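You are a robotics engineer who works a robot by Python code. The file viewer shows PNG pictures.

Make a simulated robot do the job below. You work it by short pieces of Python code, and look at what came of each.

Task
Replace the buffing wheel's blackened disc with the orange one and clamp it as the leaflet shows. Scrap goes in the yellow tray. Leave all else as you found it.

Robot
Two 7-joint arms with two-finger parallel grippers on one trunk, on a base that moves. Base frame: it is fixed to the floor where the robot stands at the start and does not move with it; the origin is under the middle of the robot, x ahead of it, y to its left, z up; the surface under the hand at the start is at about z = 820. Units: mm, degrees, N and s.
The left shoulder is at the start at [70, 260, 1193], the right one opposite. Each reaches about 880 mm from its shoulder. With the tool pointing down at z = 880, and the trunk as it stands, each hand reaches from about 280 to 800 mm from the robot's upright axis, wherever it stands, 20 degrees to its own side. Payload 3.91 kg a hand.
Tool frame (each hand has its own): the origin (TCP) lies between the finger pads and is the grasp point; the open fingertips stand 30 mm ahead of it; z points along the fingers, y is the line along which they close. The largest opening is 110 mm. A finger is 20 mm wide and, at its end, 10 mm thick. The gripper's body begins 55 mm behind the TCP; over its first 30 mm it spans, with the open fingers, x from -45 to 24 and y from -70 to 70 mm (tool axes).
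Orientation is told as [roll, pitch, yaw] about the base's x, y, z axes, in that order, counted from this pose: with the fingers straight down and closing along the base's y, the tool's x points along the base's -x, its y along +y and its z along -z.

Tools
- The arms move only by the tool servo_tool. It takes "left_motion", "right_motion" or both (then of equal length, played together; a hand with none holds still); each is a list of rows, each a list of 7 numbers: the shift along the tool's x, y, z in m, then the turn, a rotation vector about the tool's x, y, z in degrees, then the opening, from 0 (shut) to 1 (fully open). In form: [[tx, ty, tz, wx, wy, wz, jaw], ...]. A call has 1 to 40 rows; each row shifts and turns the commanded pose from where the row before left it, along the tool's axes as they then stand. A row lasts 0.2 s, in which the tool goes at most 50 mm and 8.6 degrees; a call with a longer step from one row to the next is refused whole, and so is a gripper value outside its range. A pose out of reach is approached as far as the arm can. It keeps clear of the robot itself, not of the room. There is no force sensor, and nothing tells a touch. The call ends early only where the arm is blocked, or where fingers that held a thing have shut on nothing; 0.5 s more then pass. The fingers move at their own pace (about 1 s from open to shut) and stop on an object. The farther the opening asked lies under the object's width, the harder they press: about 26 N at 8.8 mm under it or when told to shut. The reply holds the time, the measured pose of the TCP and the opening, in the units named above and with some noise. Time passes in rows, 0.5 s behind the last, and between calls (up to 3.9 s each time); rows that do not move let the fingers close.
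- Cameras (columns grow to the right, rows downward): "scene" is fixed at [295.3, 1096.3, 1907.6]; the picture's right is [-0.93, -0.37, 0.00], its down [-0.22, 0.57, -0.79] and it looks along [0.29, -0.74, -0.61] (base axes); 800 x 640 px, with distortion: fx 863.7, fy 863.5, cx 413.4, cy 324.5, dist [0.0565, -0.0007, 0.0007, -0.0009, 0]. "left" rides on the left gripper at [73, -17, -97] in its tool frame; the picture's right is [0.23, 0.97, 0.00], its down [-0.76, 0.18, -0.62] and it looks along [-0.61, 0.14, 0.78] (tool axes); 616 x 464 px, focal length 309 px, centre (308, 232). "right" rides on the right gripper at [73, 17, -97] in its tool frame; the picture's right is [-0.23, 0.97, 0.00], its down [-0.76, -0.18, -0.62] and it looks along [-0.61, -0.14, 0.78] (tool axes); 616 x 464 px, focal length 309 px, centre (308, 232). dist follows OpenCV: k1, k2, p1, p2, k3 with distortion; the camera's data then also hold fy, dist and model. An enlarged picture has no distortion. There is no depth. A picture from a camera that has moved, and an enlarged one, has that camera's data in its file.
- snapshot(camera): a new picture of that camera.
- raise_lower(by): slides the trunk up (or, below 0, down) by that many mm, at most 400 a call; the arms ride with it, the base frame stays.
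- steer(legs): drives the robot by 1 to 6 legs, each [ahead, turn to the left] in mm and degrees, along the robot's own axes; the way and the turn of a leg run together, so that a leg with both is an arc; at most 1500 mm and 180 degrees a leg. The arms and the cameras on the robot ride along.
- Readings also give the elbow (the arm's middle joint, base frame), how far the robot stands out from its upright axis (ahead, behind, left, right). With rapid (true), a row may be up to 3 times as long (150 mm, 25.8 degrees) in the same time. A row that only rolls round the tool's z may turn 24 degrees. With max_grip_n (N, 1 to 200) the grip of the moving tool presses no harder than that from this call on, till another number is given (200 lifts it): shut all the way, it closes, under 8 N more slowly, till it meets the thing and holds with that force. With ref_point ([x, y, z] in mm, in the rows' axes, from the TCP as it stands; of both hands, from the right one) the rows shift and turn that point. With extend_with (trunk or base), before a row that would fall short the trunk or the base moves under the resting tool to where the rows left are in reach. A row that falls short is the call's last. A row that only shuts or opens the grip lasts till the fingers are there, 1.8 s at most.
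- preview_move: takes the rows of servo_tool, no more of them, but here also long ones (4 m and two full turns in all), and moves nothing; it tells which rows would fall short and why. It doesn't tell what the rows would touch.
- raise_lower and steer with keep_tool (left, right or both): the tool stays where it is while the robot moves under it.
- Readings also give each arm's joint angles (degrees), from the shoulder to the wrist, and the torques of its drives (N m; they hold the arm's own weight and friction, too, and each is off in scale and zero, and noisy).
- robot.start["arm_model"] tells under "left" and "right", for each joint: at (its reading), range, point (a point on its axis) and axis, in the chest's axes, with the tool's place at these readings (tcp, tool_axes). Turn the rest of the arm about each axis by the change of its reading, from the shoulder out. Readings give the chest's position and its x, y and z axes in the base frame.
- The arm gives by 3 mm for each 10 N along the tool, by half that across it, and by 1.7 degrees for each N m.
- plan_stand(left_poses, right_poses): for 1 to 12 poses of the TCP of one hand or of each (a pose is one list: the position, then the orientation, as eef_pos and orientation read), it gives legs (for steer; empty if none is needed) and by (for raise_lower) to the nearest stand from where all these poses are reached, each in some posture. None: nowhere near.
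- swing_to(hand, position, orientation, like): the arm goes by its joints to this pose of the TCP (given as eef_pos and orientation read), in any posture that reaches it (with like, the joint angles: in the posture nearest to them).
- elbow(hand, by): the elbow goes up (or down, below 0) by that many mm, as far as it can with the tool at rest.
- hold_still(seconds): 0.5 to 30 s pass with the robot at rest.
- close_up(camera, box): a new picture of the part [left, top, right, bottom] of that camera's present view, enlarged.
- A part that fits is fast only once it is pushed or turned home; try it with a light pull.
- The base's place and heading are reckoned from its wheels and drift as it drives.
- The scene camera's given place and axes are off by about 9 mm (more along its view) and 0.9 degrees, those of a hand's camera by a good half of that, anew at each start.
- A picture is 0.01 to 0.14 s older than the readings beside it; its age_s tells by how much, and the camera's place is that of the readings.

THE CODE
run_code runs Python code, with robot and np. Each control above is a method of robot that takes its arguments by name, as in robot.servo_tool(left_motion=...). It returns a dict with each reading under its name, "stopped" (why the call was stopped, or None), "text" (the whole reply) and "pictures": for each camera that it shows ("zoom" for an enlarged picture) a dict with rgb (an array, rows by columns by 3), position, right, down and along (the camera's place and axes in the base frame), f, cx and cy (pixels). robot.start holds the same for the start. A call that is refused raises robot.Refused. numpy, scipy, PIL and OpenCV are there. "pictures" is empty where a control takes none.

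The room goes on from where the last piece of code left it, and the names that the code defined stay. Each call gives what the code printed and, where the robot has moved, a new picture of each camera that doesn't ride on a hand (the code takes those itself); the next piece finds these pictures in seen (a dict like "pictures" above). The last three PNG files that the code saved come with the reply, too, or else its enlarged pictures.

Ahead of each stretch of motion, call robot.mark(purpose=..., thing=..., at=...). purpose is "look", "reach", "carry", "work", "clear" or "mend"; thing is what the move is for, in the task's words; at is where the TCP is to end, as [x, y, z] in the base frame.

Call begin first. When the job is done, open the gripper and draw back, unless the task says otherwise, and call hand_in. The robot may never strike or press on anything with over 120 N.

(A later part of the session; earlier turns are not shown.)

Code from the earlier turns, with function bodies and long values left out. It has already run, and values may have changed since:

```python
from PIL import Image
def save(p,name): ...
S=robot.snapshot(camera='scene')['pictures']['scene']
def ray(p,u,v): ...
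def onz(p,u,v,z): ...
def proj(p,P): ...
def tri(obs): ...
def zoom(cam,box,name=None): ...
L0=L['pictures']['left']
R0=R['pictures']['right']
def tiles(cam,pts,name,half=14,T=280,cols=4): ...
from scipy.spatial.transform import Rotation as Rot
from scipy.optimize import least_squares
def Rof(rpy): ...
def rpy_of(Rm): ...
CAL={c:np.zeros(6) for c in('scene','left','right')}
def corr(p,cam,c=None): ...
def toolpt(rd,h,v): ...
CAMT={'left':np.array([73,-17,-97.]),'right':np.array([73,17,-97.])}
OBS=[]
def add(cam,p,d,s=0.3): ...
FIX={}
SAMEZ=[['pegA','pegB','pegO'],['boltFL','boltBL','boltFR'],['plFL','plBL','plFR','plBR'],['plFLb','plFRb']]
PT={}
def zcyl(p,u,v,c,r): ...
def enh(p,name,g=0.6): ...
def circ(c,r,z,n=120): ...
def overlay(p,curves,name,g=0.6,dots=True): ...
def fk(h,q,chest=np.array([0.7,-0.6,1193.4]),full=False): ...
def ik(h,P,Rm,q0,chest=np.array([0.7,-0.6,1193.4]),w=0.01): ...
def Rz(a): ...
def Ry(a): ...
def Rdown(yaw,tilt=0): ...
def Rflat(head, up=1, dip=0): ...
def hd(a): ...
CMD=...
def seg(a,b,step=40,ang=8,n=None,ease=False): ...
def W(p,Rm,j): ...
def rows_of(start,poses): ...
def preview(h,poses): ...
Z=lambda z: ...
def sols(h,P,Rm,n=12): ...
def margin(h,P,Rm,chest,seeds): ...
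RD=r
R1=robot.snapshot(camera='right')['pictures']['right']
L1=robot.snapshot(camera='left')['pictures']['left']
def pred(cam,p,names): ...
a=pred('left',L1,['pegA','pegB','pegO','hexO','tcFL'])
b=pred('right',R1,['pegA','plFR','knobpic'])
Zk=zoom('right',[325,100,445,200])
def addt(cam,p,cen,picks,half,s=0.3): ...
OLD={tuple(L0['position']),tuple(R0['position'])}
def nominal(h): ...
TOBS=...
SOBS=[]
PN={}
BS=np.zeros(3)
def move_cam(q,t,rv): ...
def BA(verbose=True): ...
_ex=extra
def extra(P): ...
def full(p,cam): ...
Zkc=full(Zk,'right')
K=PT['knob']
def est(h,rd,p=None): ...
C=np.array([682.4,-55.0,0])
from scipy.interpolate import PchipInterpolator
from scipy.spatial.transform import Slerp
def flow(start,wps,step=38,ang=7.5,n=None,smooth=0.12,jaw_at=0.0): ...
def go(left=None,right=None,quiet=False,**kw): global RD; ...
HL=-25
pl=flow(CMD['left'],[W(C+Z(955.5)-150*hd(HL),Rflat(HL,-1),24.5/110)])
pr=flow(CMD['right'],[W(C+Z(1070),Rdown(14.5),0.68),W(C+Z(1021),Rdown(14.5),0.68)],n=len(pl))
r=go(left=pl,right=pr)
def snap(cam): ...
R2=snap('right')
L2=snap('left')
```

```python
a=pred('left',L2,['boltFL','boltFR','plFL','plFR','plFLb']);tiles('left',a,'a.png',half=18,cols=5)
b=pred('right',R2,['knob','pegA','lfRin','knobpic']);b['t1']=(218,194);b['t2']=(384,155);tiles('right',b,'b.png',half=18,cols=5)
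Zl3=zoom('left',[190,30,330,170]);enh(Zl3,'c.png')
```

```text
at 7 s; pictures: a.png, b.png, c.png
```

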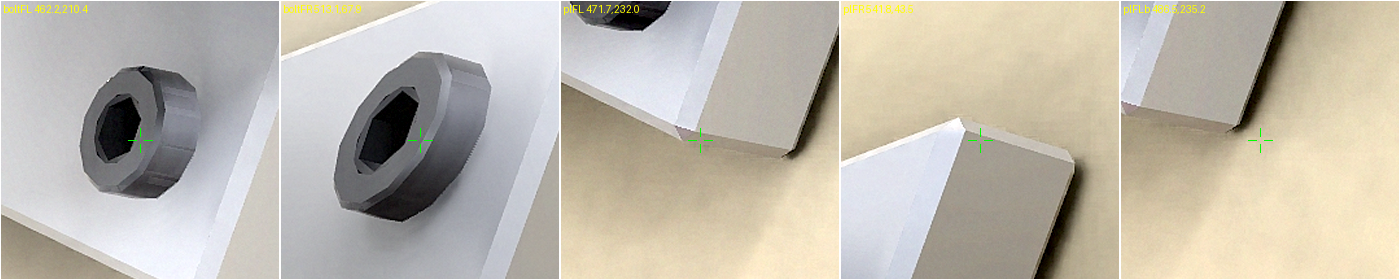

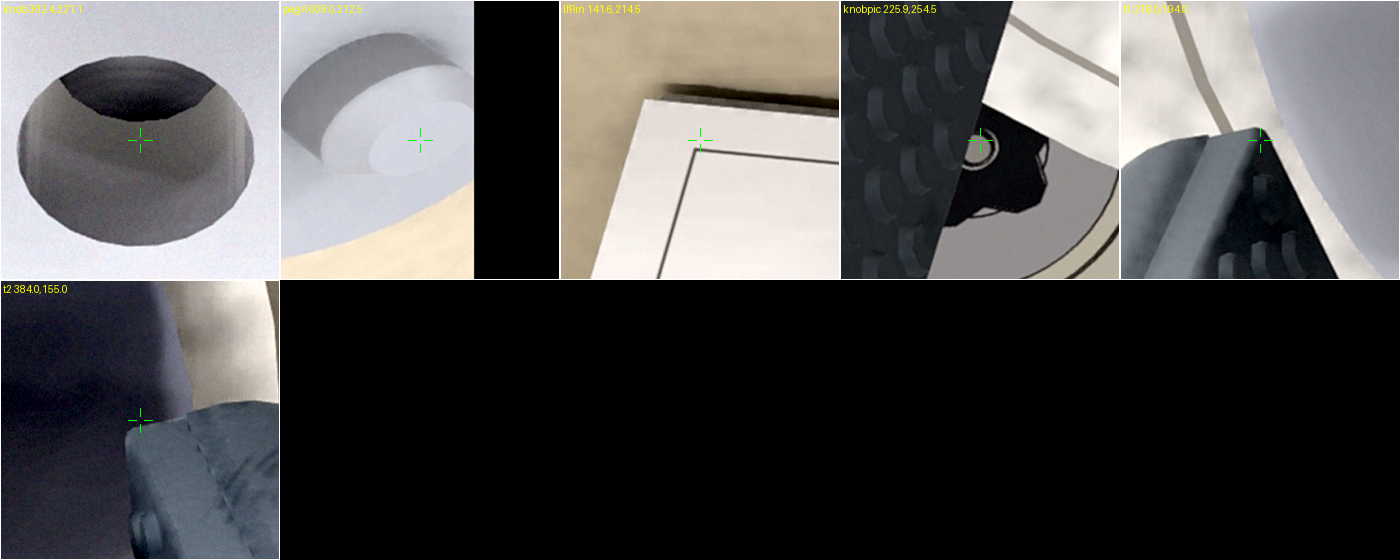

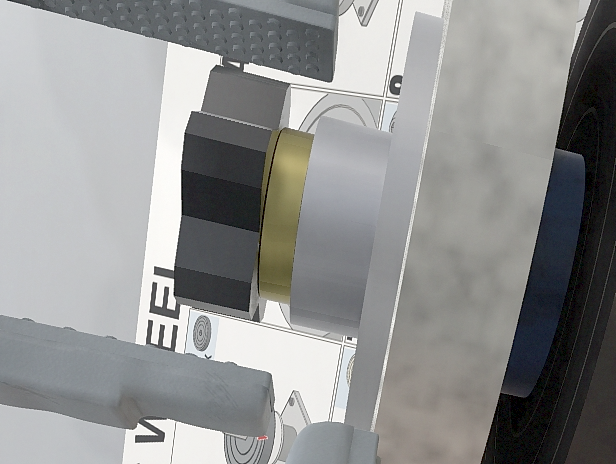

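```python
addt('left',L2,a,dict(boltFL=(117,130),boltFR=(106,132),plFL=(117,124),plFR=(119,118),plFLb=(114,129)),18,0.35)
addt('right',R2,b,dict(knob=(136.3,154),pegA=(142,139),lfRin=(135,149),knobpic=(137,148.5)),18)
TOBS+=[('right',[10,-37.5,30],(218,192.1)),('right',[10,37.5,30],(382.1,156.3))]
Zs3=zoom('scene',[390,250,570,420])
def tp(h,v,p=None,rd=None):
    P,Rm=est(h,rd or RD,p);P=(2*P+CMD[h][0])/3;return P+Rm@np.array(v,float)
def s_uv(z,uv):
    o,d=ray(z,*uv);return proj(S,o+1000*d)[0]
SOBS+=[(tp('left',[-10,12,30],L2),s_uv(Zs3,(488,440))),(tp('left',[10,12,30],L2),s_uv(Zs3,(518,420)))]
KN={'rf1':tp('right',[-10,-37.5,30],R2),'rf2':tp('right',[10,37.5,30],R2)};PT.update({k:v.copy() for k,v in KN.items()})
add('left',Zl3,dict(rf1=(333,83),rf2=(274,371)),2)
def extra(P): return _ex(P)+list((P['knob']-(P['plFR']+P['plBL'])/2)[:2]/0.4)+[x for k in KN for x in (P[k]-KN[k])/1.0]
BA()
P,Rm=est('right',RD,R2);print('tcp',P,'knob in tool',Rm.T@(PT['knob']-full(R2,'right')['position'])+corr(nominal('right'),'right')['position'])
```

```text
scene [  1.45   0.09 -17.58  -0.37  -0.74   0.26] [3.47 3.9  5.14 0.14 0.13 0.15]
left [0.79 1.65 6.09 0.49 0.14 0.06] [0.81 0.81 0.91 0.16 0.14 0.13]
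right [ 3.78 -1.82  1.16  0.03 -0.57  0.41] [0.73 0.83 0.98 0.17 0.14 0.14]
base [0.23 0.46 0.1 ]
boltBL [731.7 -10.9 837.1] [1.  0.7 0.9]
boltFL [638.3  -5.3 837.1] [0.8 0.6 0.9]
boltFR [632.9 -98.6 837.2] [0.9 0.7 0.9]
hexO [584.7 151.3 863.6] [0.8 0.8 1.2]
knob [ 682.2  -55.2 1015.3] [0.9 0.6 1.3]
knobpic [ 840.5 -141.8  865.1] [1.3 0.9 1.1]
lfLin [852.7 159.3 833. ] [1.5 0.9 1.5]
lfRin [ 811.  -239.5  832.8] [1.4 1.1 1.5]
pegA [782.  258.1 854.9] [1.3 0.9 1.2]
pegB [606.9 338.9 854.8] [1.  1.1 1.2]
pegO [585.  151.  854.9] [0.8 0.8 1.2]
plBL [744.5   0.1 832.6] [1.  0.6 0.9]
plBR [ 737.2 -117.1  832.7] [1.1 0.8 0.9]
plFL [627.2   7.1 832.6] [0.8 0.6 0.9]
plFLb [626.4   7.6 822. ] [0.8 0.6 0.9]
plFR [ 619.9 -110.3  832.6] [0.9 0.8 0.9]
plFRb [ 619.3 -110.4  822. ] [1.  0.9 1. ]
rf1 [701.1 -89.2 991.2] [1.  0.7 0.7]
rf2 [662.9 -20.9 990.9] [1.  0.6 0.7]
tcFL [499.6 478.5 817.6] [1.4 2.1 3. ]
[426.5 -17.1 972.6] [ 0.21  0.16 -0.45  0.01  0.01  0.01]
[ 464.1  309.4 1221.8] [ 0.58 -0.39 -0.33 -0.02 -0.    0.02]
[ 513.3  170.2 1221.6] [-0.47 -0.11  0.6   0.    0.02 -0.02]
[ 515.6 -275.6 1209. ] [ 0.56  0.28 -0.1   0.01 -0.01 -0.01]
[ 593.1 -117.  1207.5] [-0.23 -0.27  0.71 -0.05 -0.01  0.03]
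[ 607.4  -57.5 1119.5] [-0.07 -0.01 -0.22  0.02  0.   -0.04]
cost 17.968530358421887 [('right', 'boltFR', [1.5, 0.9])] tips [ 0.6  0.  -0.1 -0.1  0.4 -0.3 -0.3 -0.2]
tcp [ 682.09  -55.39 1021.04] knob in tool [-0.57  0.02  6.56]
at 7 s; pictures: 113_zoom.png
```

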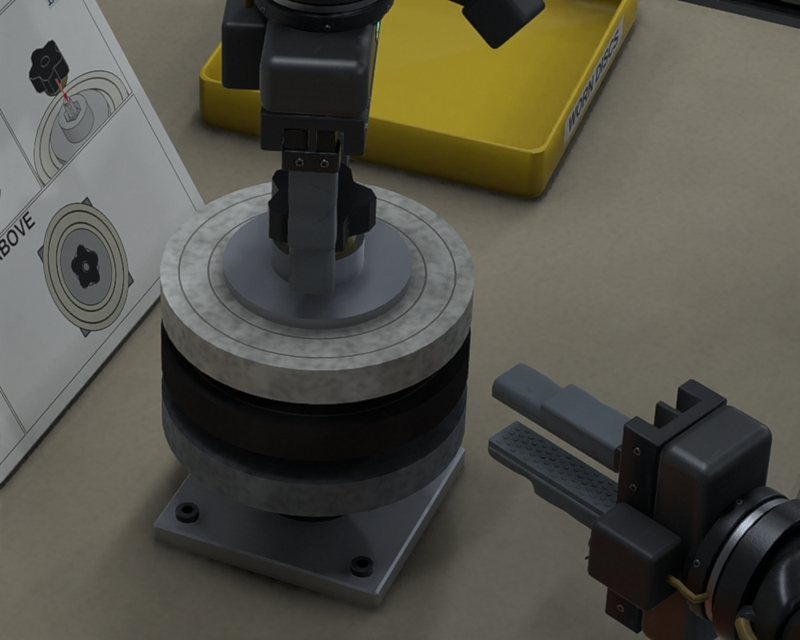

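```python
C=np.array([682.3,-55.1,0])
def jaw(h,j,a=None):
    a=a or CMD[h];return [W(a[0],a[1],j)]
def roll(a,deg,dz=0,mx=24):
    n=int(np.ceil(abs(deg)/(mx-0.001)-1e-3));n+= abs(deg)/n>mx-1e-6
    return [W(a[0]+Z(dz*i/n),Rz(deg*i/n)@a[1],a[2]) for i in range(1,n+1)]
robot.mark(purpose='work',thing='clamp knob (unscrew)',at=[682,-55,1021])
p=jaw('right',0);p+=roll(p[-1],72)
go(right=p);YAW=14.5+72;TURN=72
Zl4=zoom('left',[190,30,330,170]);enh(Zl4,'a.png');R3=snap('right');enh(R3,'b.png')
```

```text
t=9.4 right pos [ 682.8  -55.4 1020.3] err [ 0.4 -0.4 -0.7] rot [ 0.   0.1 -0. ] open 50.3
    q [107.0, 19.2, -127.3, 76.6, -62.7, 22.8, 77.3] tau [21.71, -2.59, 6.28, -3.33, 0.29, 0.64, 0.0]
at 9 s; pictures: scene, a.png, b.png
```

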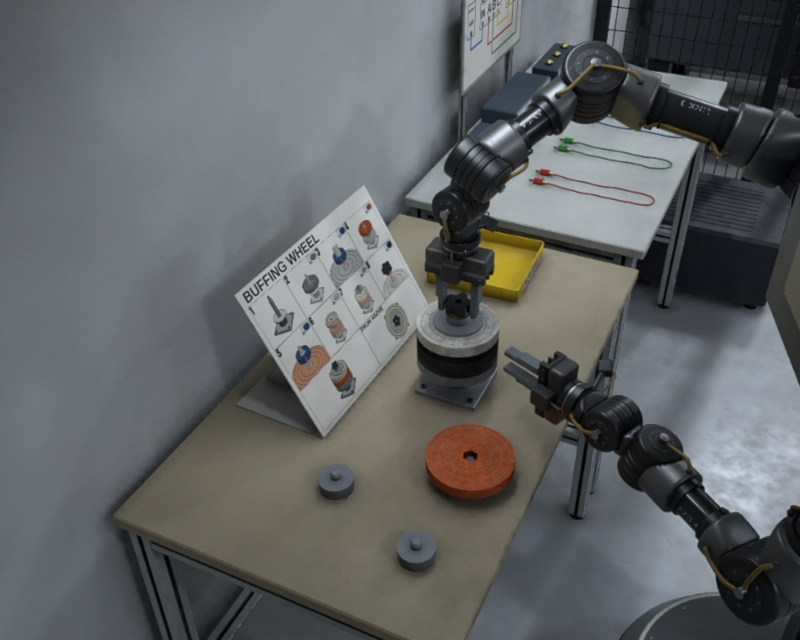

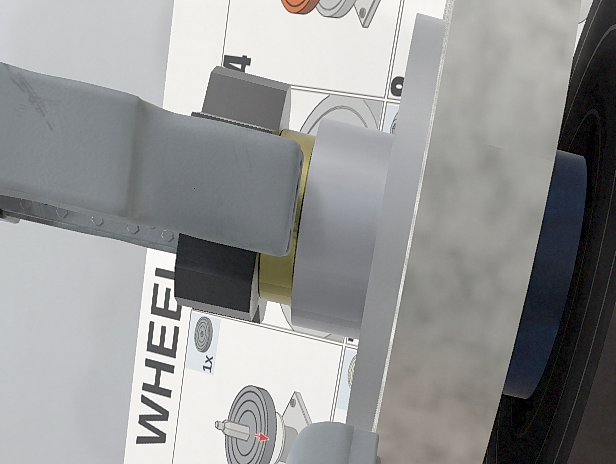

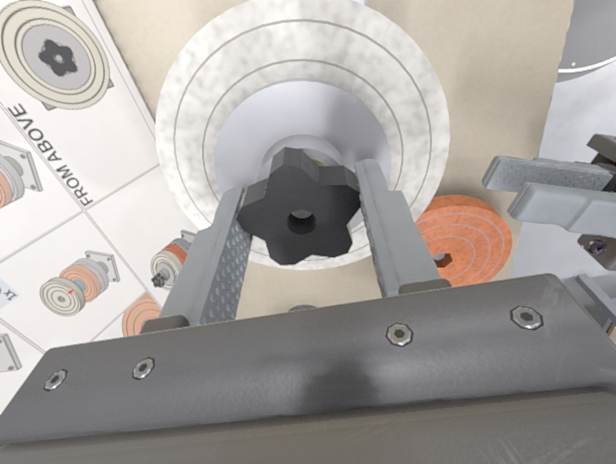

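```python
BOX=[205,55,308,132]
k0=zoom('left',BOX)
go(right=roll(CMD['right'],216));TURN+=216
k1=zoom('left',BOX)
def side(ps,name,g=0.6):
    a=np.hstack([np.asarray(p['rgb']).astype(float) for p in ps]);a=(a/np.percentile(a,99.5)).clip(0,1)**g*255;Image.fromarray(a.astype(np.uint8)).save(name)
side([k0,k1],'a.png');R4=snap('right');side([R4,zoom('right',[250,175,353,252])],'b.png')
```

```text
t=12.1 right pos [ 682.8  -55.4 1021.2] err [ 0.4 -0.4  0.2] rot [0.3 0.1 0.3] open 50.3
    q [107.8, 19.0, -129.0, 77.2, -60.7, 23.4, -137.9] tau [20.76, -0.8, 5.36, -3.05, 0.2, -0.03, 0.03]
at 12 s; pictures: scene, a.png, b.png
```

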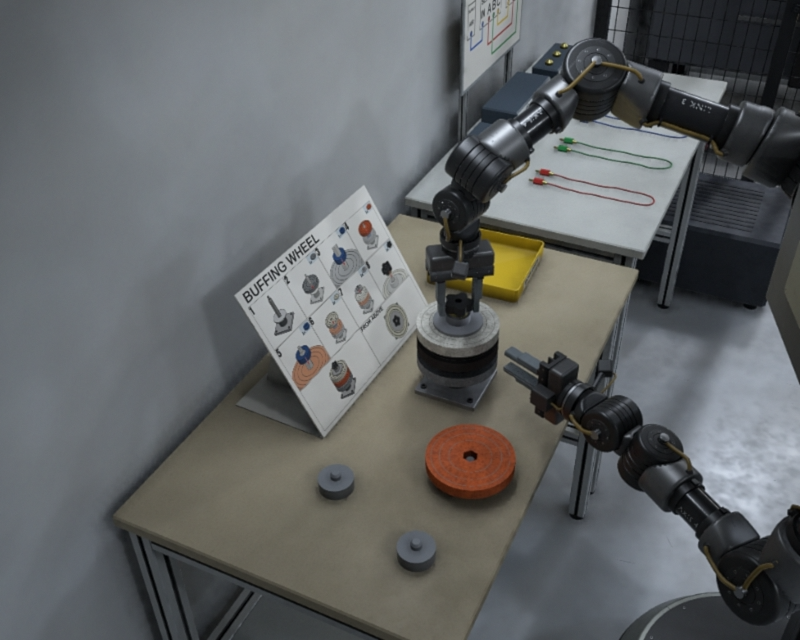

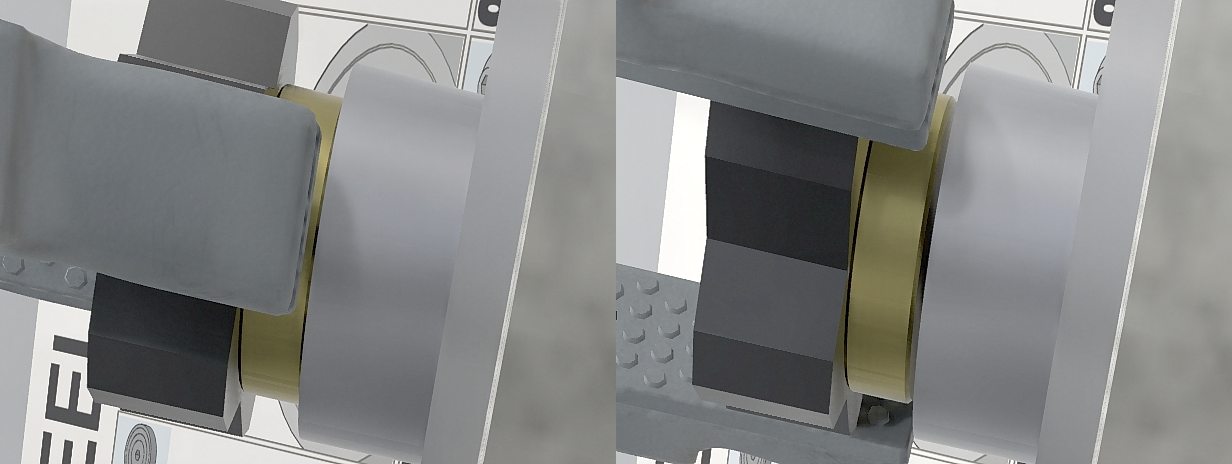

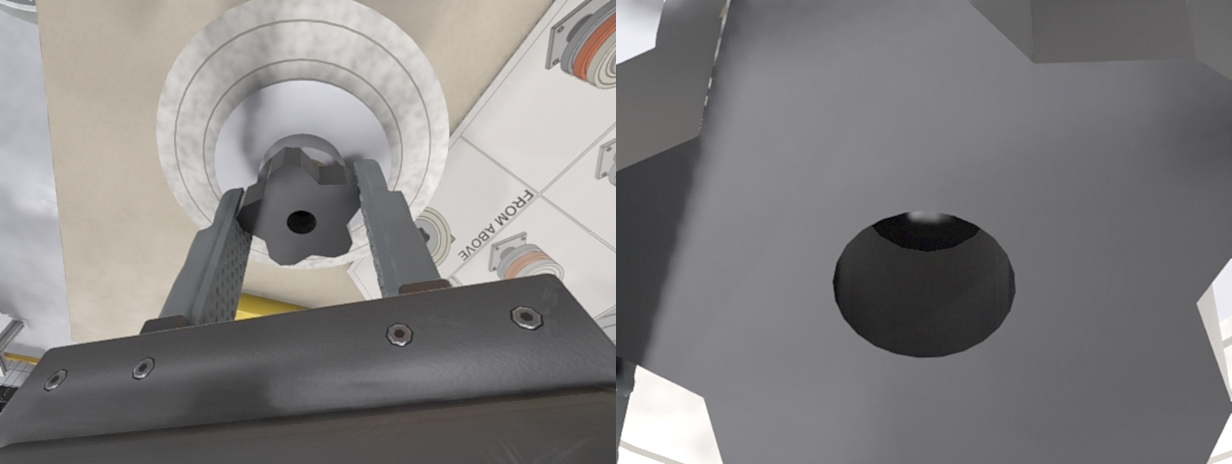

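```python
OPK=64/110
def unstroke(pull=2.5):
    global TURN
    a=CMD['right'];z0=1021+TURN/180
    p=jaw('right',OPK);p+=roll(p[-1],-288)
    p[-1:]=[W(p[-1][0],Rz(4)@p[-1][1],OPK),W(C+Z(z0),Rdown(14.5),OPK)]
    p+=jaw('right',0,p[-1]);p+=roll(p[-1],288);TURN+=288
    p+=[W(C+Z(1021+TURN/180+pull),p[-1][1],0)]
    go(right=p)
unstroke()
k2=zoom('left',BOX);side([k1,k2],'a.png')
```

```text
t=19.4 right pos [ 682.9  -54.8 1022.9] err [ 0.6  0.3 -3.8] rot [-0.2  0.3  0.1] open 50.3
    q [108.0, 19.0, -128.5, 77.3, -61.7, 23.5, -137.9] tau [24.73, -0.28, 6.26, -3.2, -0.51, 0.12, 0.19]
at 19 s; pictures: scene, a.png
```

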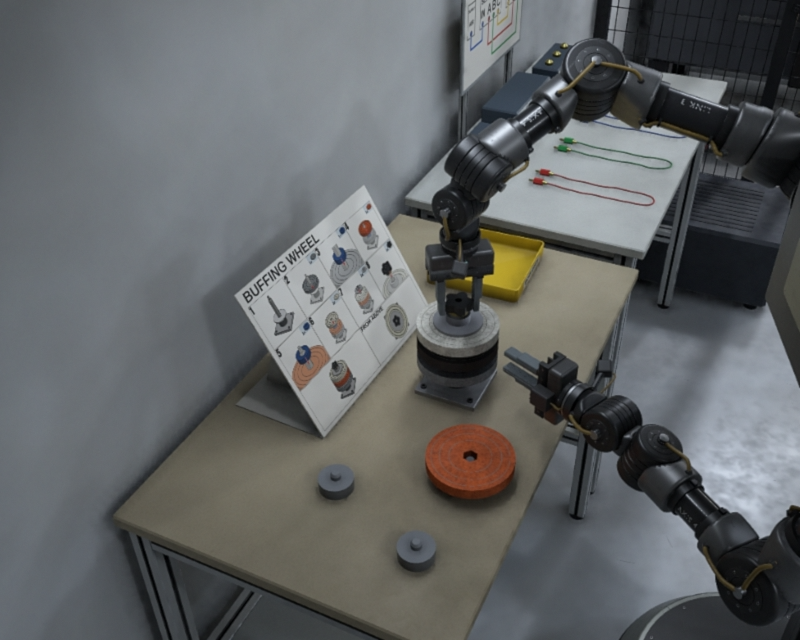

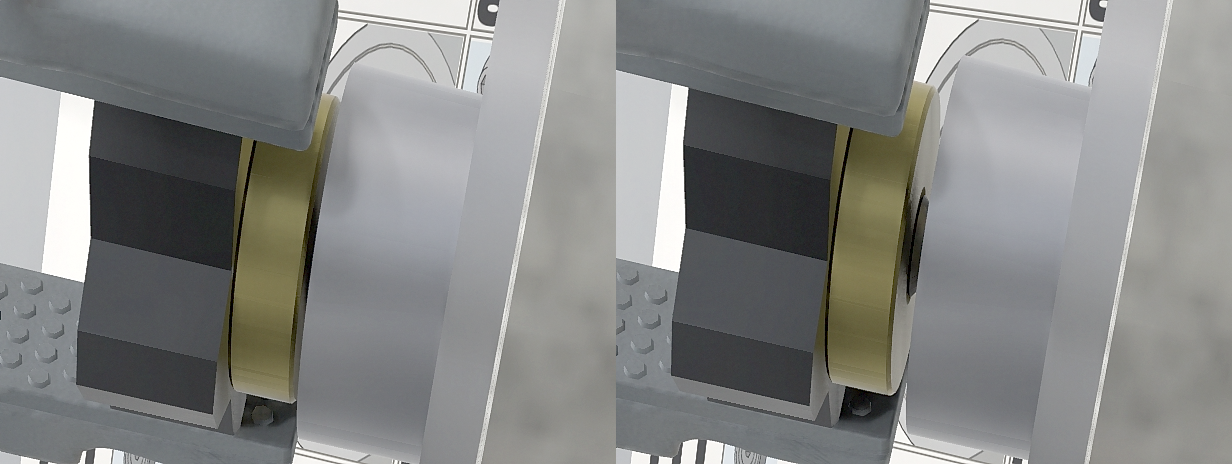

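```python
unstroke()
k3=zoom('left',BOX);side([k2,k3],'a.png')
```

```text
t=26.8 right pos [ 682.3  -54.6 1025.4] err [ 0.   0.5 -2.9] rot [-0.1  0.2  0. ] open 50.3
    q [108.2, 18.8, -128.6, 77.1, -61.8, 23.8, -137.9] tau [25.03, -1.34, 7.0, -4.65, 0.01, -0.14, 0.08]
at 27 s; pictures: scene, a.png
```

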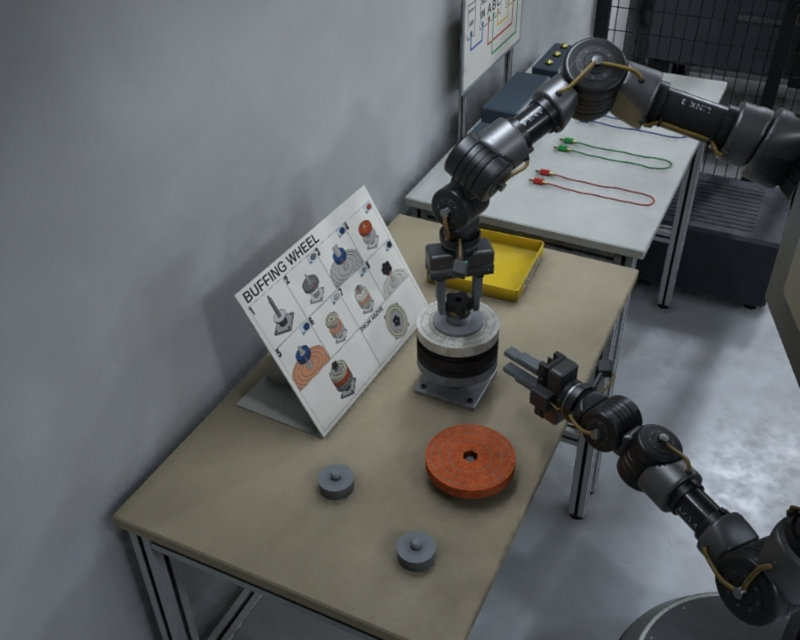

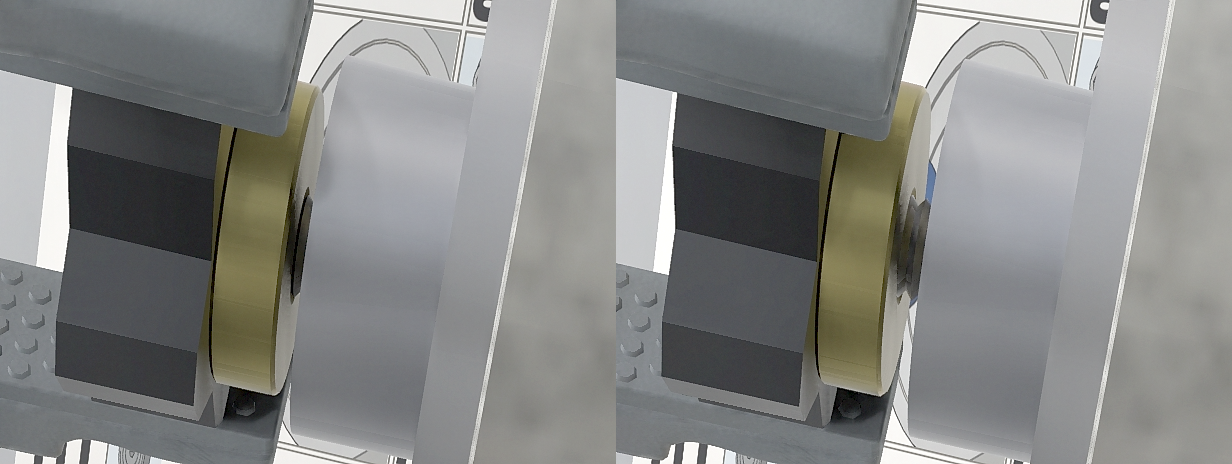

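```python
unstroke()
k4=zoom('left',BOX);side([k3,k4],'a.png')
```

```text
t=34.4 right pos [ 681.9  -55.4 1027. ] err [-0.4 -0.3 -2.9] rot [ 0.1 -0.  -0. ] open 50.3
    q [108.7, 18.9, -129.2, 77.7, -61.0, 24.0, -137.4] tau [24.96, -0.3, 6.38, -4.17, -0.33, -0.23, 0.22]
at 34 s; pictures: scene, a.png
```

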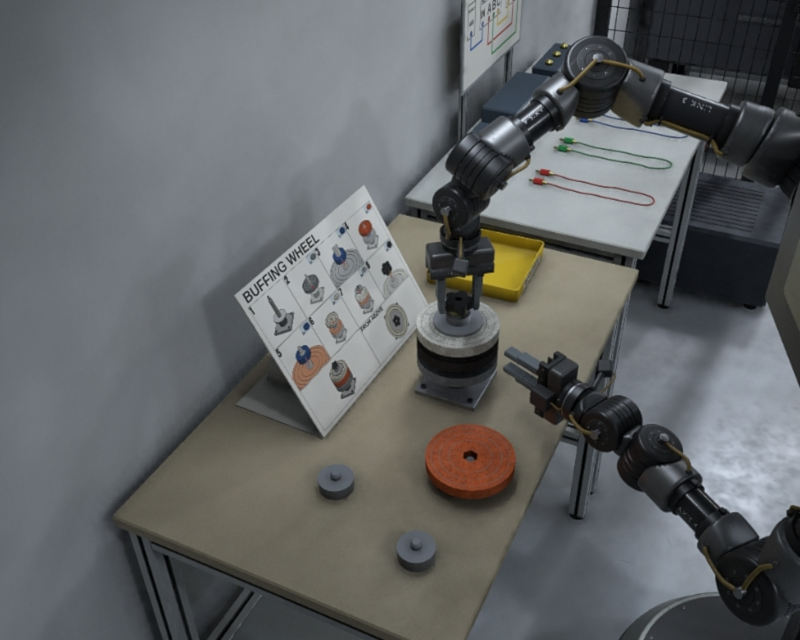

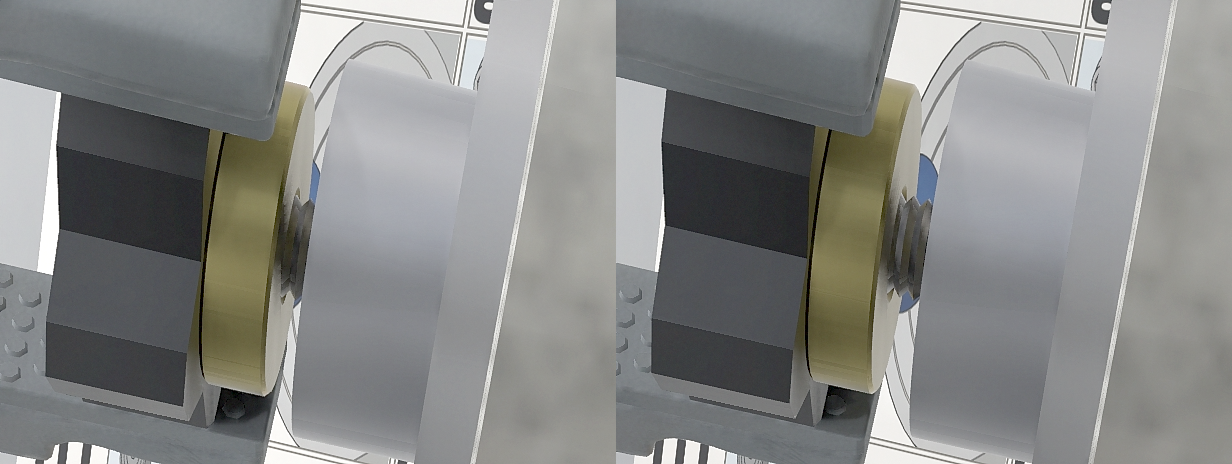

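```python
Zkc=full(Zk,'right');print([zcyl(Zkc,322,294,PT['knob'],r_) for r_ in(4.5,5,6)])
Zl3c=full(Zl3,'left');print('hub top',zcyl(Zl3c,299,230,C,20),'hub bottom',zcyl(Zl3c,374,235,C,20),'fl top',zcyl(Zl3c,374,235,C,45),'white top',zcyl(Zl3c,407,235,C,74),'white bot',zcyl(Zl3c,537,235,C,74))
unstroke()
k5=zoom('left',BOX);side([k4,k5],'a.png')
```

```text
[[1022.3, 1006.7], [1023.2, 1005.8], [1025.0, 1004.0]]
hub top [990.3, 993.7] hub bottom [974.9, 975.7] fl top [974.4, 976.2] white top [968.7, 967.4] white bot [948.1, 929.9]
t=41.9 right pos [ 682.6  -54.3 1029. ] err [ 0.3  0.8 -2.5] rot [-0.2  0.3  0.2] open 50.3
    q [108.9, 18.8, -129.2, 77.7, -61.3, 24.2, -137.6] tau [24.52, -0.93, 5.54, -3.76, -0.58, 0.39, 0.06]
at 42 s; pictures: scene, a.png
```

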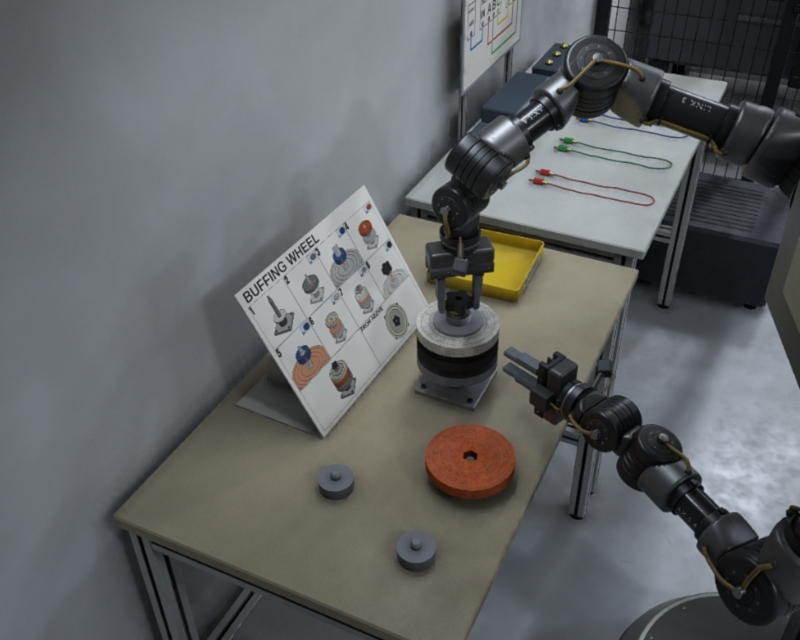

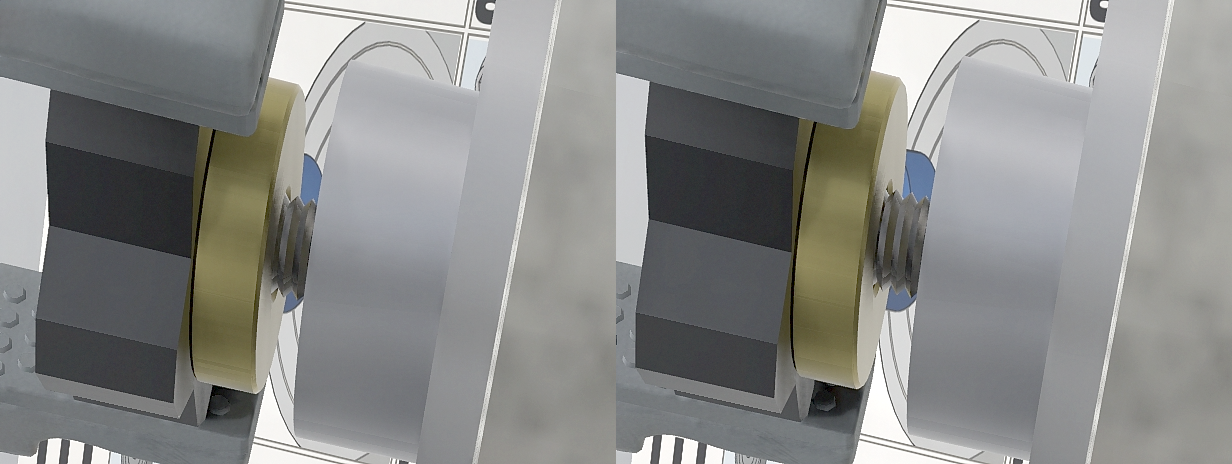

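```python
BOX=[190,50,293,127];k5=zoom('left',BOX)
unstroke()
k6=zoom('left',BOX);side([k5,k6],'a.png')
```

```text
t=49.3 right pos [ 682.8  -55.5 1033.5] err [ 0.5 -0.4  0.4] rot [-0.1 -0.1  0.2] open 50.3
    q [108.9, 18.9, -128.7, 77.5, -61.9, 24.1, -137.9] tau [22.65, -1.0, 5.82, -3.77, -0.14, -0.01, 0.27]
at 49 s; pictures: scene, a.png
```

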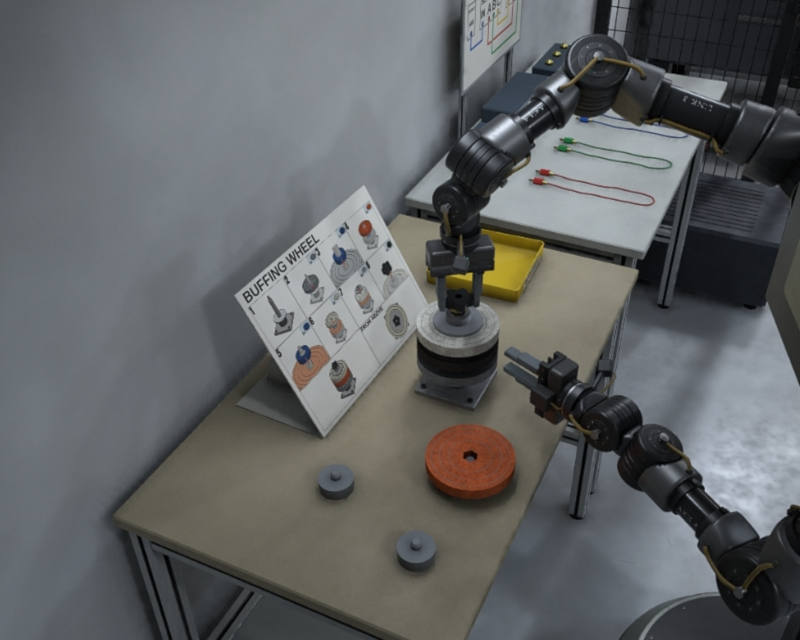

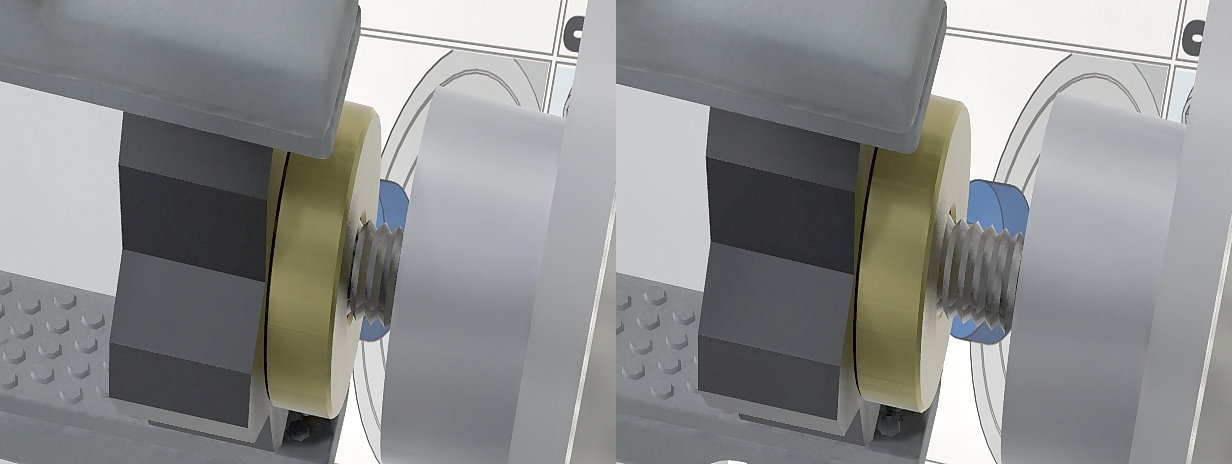

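```python
Rk_hold=snap('right');Rk_zoom=zoom('right',[230,135,380,280]);KPOSE=[np.array(x) for x in CMD['right']]
KP=np.array([570,-300,0.])
p=flow(CMD['right'],[W(C+Z(1052),Rdown(302.5),0),W(C*0.55+KP*0.45+Z(1040),Rdown(275),0),W(KP+Z(900),Rdown(225),0),W(KP+Z(858),Rdown(220),0)])
p+=[W(KP+Z(854.5),Rdown(220),0),W(KP+Z(852.3),Rdown(220),0)]
print(len(p));preview('right',p)
robot.mark(purpose='carry',thing='clamp knob',at=[570,-300,852])
go(right=p)
uv=proj(corr(S,'scene'),KP+Z(835))[0];enh(zoom('scene',[uv[0]-66,uv[1]-53,uv[0]+66,uv[1]+53]),'a.png')
side([Rk_zoom,zoom('right',[230,135,380,280])],'b.png')
Zs4=zoom('scene',[392,270,525,376]);enh(Zs4,'c.png')
```

```text
15
every row is in reach
t=52.5 right pos [ 569.4 -301.5  852.4] err [-0.6 -1.5  0.1] rot [0.2 0.1 0.1] open 50.3
    q [87.3, 58.1, -121.9, 100.4, -56.3, -7.3, -73.4] tau [15.11, 0.59, 6.39, 0.03, 0.12, -0.14, 0.17]
at 53 s; pictures: scene, a.png, b.png, c.png
```

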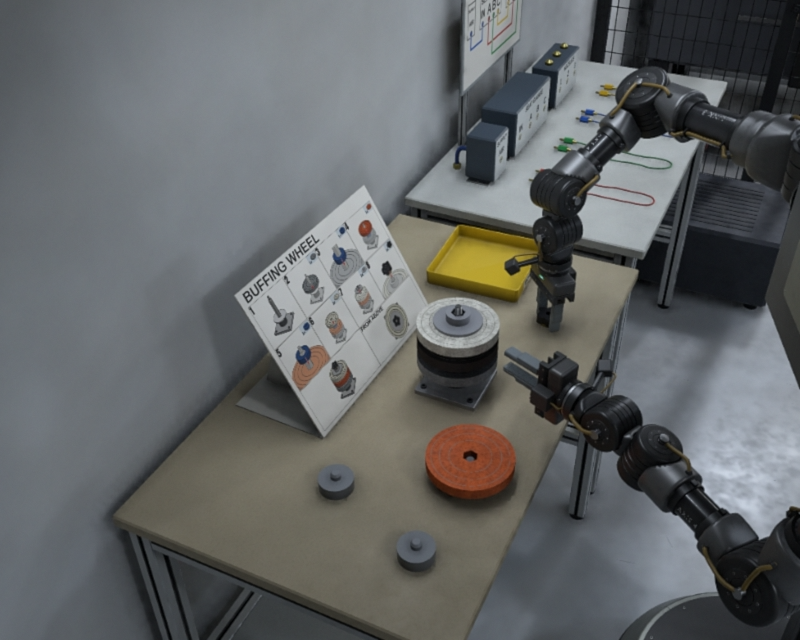

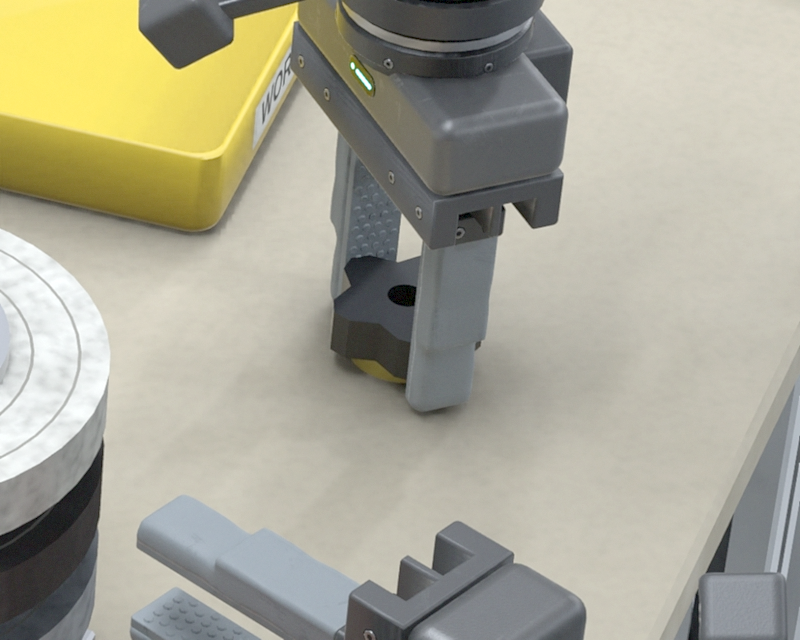

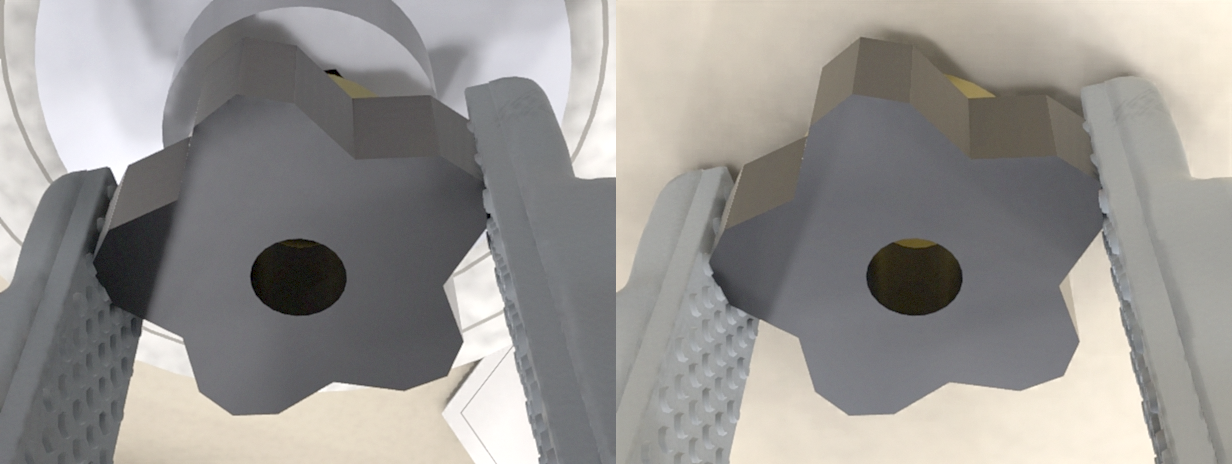

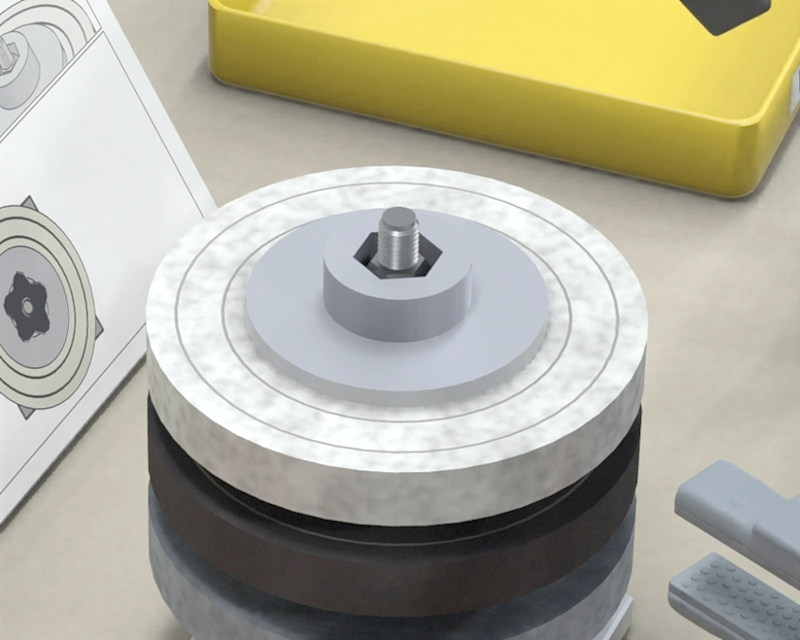

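```python
def hexfit(p,uvs,z):
    P=np.array([onz(p,*uv,z) for uv in uvs]);c=P.mean(0);d=P-c
    a=np.degrees(np.angle(np.exp(6j*np.arctan2(d[:,1],d[:,0])).mean()))/6
    print('hex centre',c.round(2),'R',np.hypot(d[:,0],d[:,1]).round(1),'corner angle',round(a,2));return c,a
hexfit(corr(Zs4,'scene'),[(373,233),(419,232),(443,253),(424,277),(378,278),(354,256)],990)
hexfit(corr(S,'scene'),[(470.4+(u-420)*24/280,456.3+(v-700)*24/280) for u,v in[(427,627),(504,669),(496,738),(409,765),(332,721),(341,653)]],863.6)
print('stud top',[onz(corr(Zs4,'scene'),399,217,z) for z in(1004,1006,1008)])
robot.mark(purpose='reach',thing='flange',at=[682,-55,1006])
p=jaw('right',OPK)
p+=flow(p[-1],[W(KP+Z(900),Rdown(220),OPK),W(C*0.5+KP*0.5+Z(1040),Rdown(180),OPK),W(C+Z(1048),Rdown(140),OPK),W(C+Z(1006),Rdown(135),OPK)])
print(len(p));go(right=p)
R5=snap('right');Zf=zoom('right',[230,120,380,233]);side([R5,Zf],'a.png');enh(zoom('left',[190,30,330,170]),'b.png')
```

```text
hex centre [682.14 -56.09 990.  ] R [13.  12.9 13.2 13.  13.  13.2] corner angle 23.6
hex centre [584.86 151.17 863.6 ] R [13.4 13.4 13.5 13.5 13.4 13.4] corner angle -16.51
stud top [array([ 682.23,  -55.95, 1004.  ]), array([ 681.37,  -53.41, 1006.  ]), array([ 680.51,  -50.86, 1008.  ])]
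16
t=56.7 right pos [ 682.5  -57.2 1005.2] err [ 0.2 -2.1 -0.8] rot [-0.   0.1  0.1] open 64.4
    q [102.0, 20.9, -119.7, 74.4, -68.3, 17.7, 24.9] tau [21.81, -1.18, 5.68, -2.73, 0.04, 0.03, 0.07]
at 57 s; pictures: scene, a.png, b.png
```

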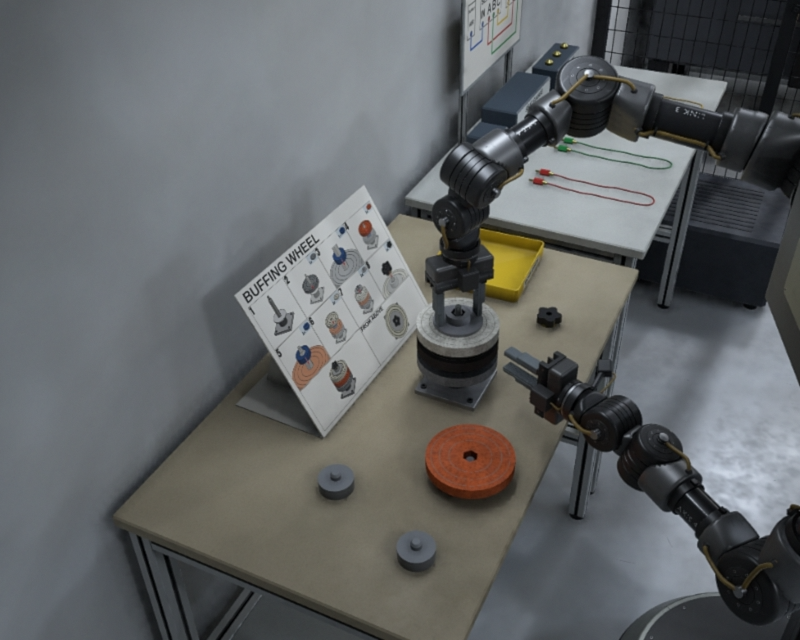

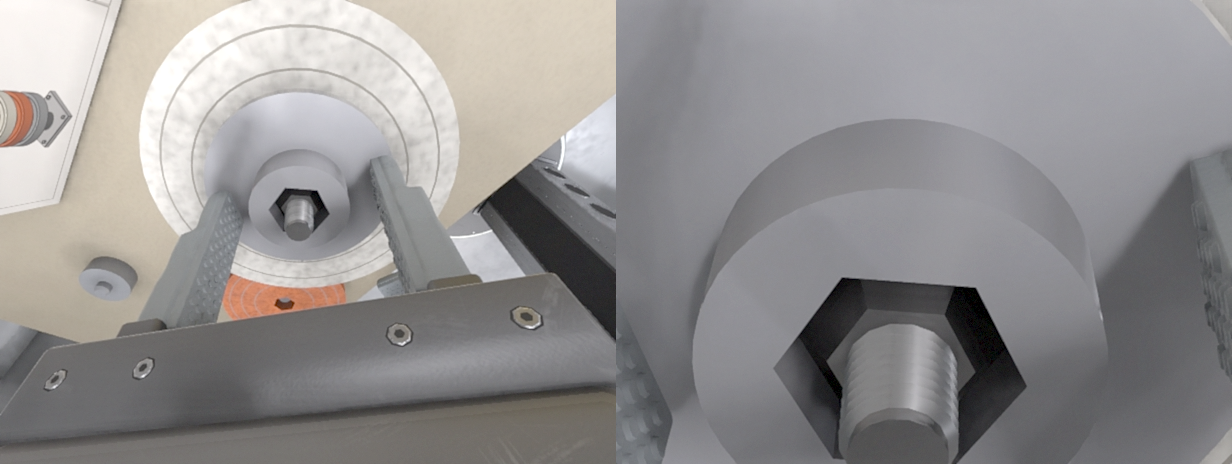

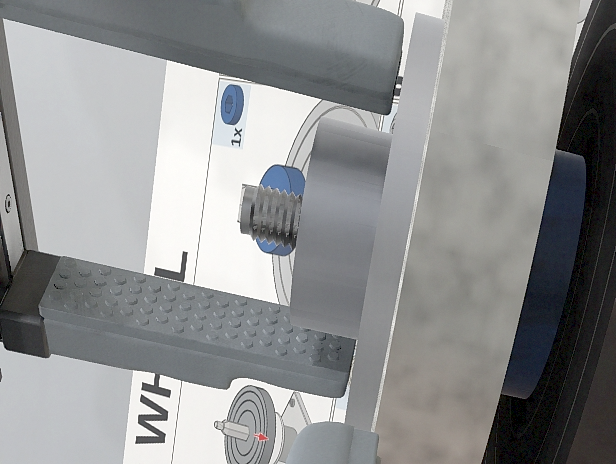

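```python
PT['stud']=C+Z(1005)
b=pred('right',R5,['stud','pegA','hexO']);tiles('right',b,'a.png',half=18,cols=5)
L5=snap('left');a=pred('left',L5,['stud','boltFL','boltFR']);tiles('left',a,'b.png',half=18,cols=5)
FB=[248,165,351,242];Zf=zoom('right',FB);enh(Zf,'c.png')
def intool(p,h):
    n=dict(nominal(h));n.update(f=p['f'],cx=p['cx'],cy=p['cy'],rgb=p['rgb']);return corr(n,h)
print(est('right',RD,R5)[0])
```

```text
[ 682.08  -56.52 1006.3 ]
at 57 s; pictures: a.png, b.png, c.png
```

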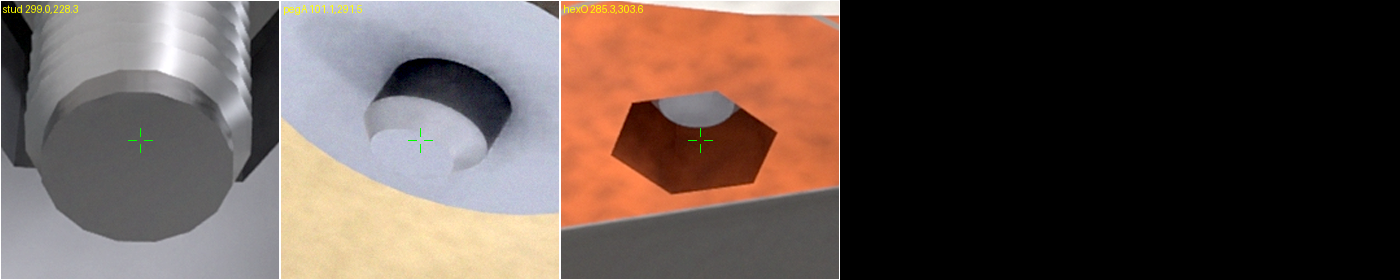

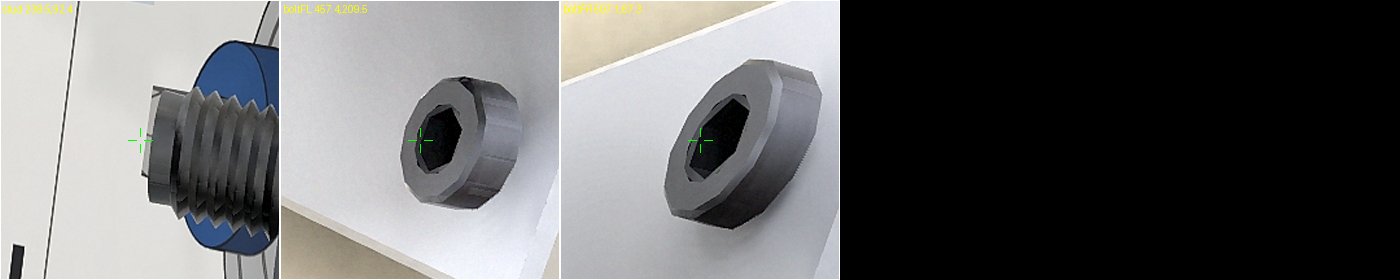

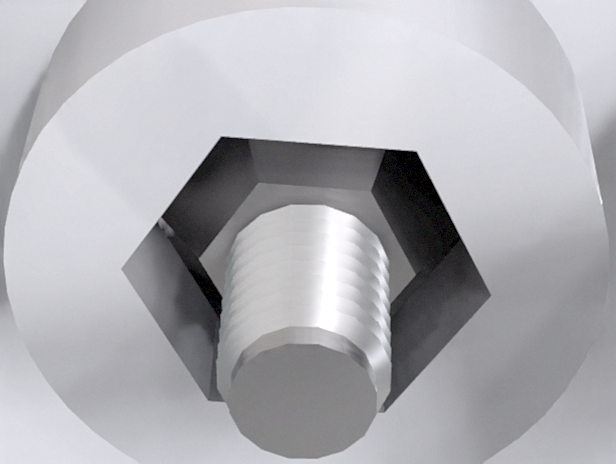

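```python
addt('right',R5,b,dict(stud=(137,168.5),pegA=(132,153),hexO=(134,143)),18)
addt('left',L5,a,dict(stud=(158,147.5),boltFL=(158,140),boltFR=(156,140)),18,0.35)
add('scene',Zs4,dict(stud=(399,217)),1.2)
def extra(P): return _ex(P)+list((P['knob']-(P['plFR']+P['plBL'])/2)[:2]/0.4)+list((P['stud']-P['knob'])[:2]/0.2)+[x for k in KN for x in (P[k]-KN[k])/1.0]
BA(False);print({k:PT[k].round(1) for k in('stud','knob','hexO','plFL','plFLb','pegB')})
FH=[(221,136),(417,151),(491,294),(386,412),(210,400),(121,269)]
Zfc=full(Zf,'right');hexfit(Zfc,FH,PT['stud'][2]-15.3)
for z in(983,984,985,986):
    P=np.array([onz(Zfc,*uv,z) for uv in[(199,259),(258,182),(371,191),(416,274)]]);c=(P[0]+P[3])/2;d=P-c
    print(z,c.round(1),np.hypot(d[:,0],d[:,1]).round(1),(np.degrees(np.arctan2(d[:,1],d[:,0]))%60).round(1))
P,Rm=est('right',RD,R5);print('stud in tool',Rm.T@(PT['stud']-full(R5,'right')['position'])+corr(nominal('right'),'right')['position'])
```

```text
scene [  0.35   0.11 -15.03  -0.37  -0.69   0.28] [3.17 3.47 4.25 0.12 0.12 0.12]
left [0.22 1.8  6.24 0.51 0.14 0.15] [0.78 0.74 0.81 0.15 0.13 0.11]
right [ 3.9  -2.52  1.47 -0.03 -0.53  0.46] [0.55 0.68 0.8  0.12 0.1  0.12]
base [0.18 0.43 0.12]
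cost 22.03052003629719 [] tips [ 0.9 -0.   0.3 -0.3  0.1  0.1 -0.4  0.2]
{'stud': array([ 681.7,  -54.8, 1004.6]), 'knob': array([ 681.8,  -54.9, 1015. ]), 'hexO': array([584.9, 151.1, 863.2]), 'plFL': array([627.1,   7.3, 832.9]), 'plFLb': array([626.2,   7.8, 822.3]), 'pegB': array([607. , 338.8, 855.3])}
hex centre [681.25 -54.   989.29] R [13.7 13.6 13.6 13.7 13.6 13.7] corner angle 26.62
983 [679.9 -51.4 983. ] [8.4 8.5 8.4 8.4] [26.6 26.6 26.1 26.6]
984 [680.2 -52.  984. ] [8.3 8.4 8.3 8.3] [26.6 26.6 26.1 26.6]
985 [680.5 -52.6 985. ] [8.3 8.3 8.3 8.3] [26.6 26.6 26.1 26.6]
986 [680.9 -53.2 986. ] [8.2 8.2 8.2 8.2] [26.6 26.6 26.1 26.6]
stud in tool [-1.02 -1.09  2.21]
at 57 s; pictures: none, as the robot has not moved
```

```python
robot.mark(purpose='reach',thing='flange',at=[682,-54,1006])
Cf=C+[0,1.1,0]
p=[W(Cf+Z(1006.3),Rdown(135),OPK)];p+=jaw('right',0,p[-1])
go(right=p);Zf_hold=zoom('right',FB)
FP=np.array([690,-240,0.])
robot.mark(purpose='carry',thing='flange',at=[690,-240,860])
p=[W(Cf+Z(1012),Rdown(135),0),W(Cf+Z(1024),Rdown(135),0)]
p+=flow(p[-1],[W(Cf+Z(1062),Rdown(135),0),W(FP+[0,25,1055],Rdown(135),0),W(FP+Z(990),Rdown(135),0),W(FP+Z(867),Rdown(135),0)])
p+=[W(FP+Z(862.5),Rdown(135),0),W(FP+Z(860),Rdown(135),0)]
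go(right=p)
Zf_tab=zoom('right',FB);side([Zf_hold,Zf_tab],'a.png');R6=snap('right');L6=snap('left');side([R6,L6],'b.png')
Zs5=zoom('scene',[392,270,525,376]);enh(Zs5,'c.png')
```

```text
t=57.8 right pos [ 681.   -54.  1005.8] err [-1.3  0.  -0.5] rot [-0.1  0.2  0. ] open 43.2
    q [102.0, 20.7, -119.7, 74.0, -68.5, 17.9, 24.9] tau [21.86, -0.74, 5.88, -2.85, 0.06, -0.04, 0.07]
t=61.7 right pos [ 688.7 -240.   858.8] err [-1.3  0.  -1.2] rot [0.  0.1 0. ] open 42.7
    q [87.7, 38.6, -124.4, 70.0, -55.4, 10.0, 6.1] tau [20.44, -0.37, 5.71, -2.53, 0.05, 0.07, 0.15]
at 62 s; pictures: scene, a.png, b.png, c.png
```

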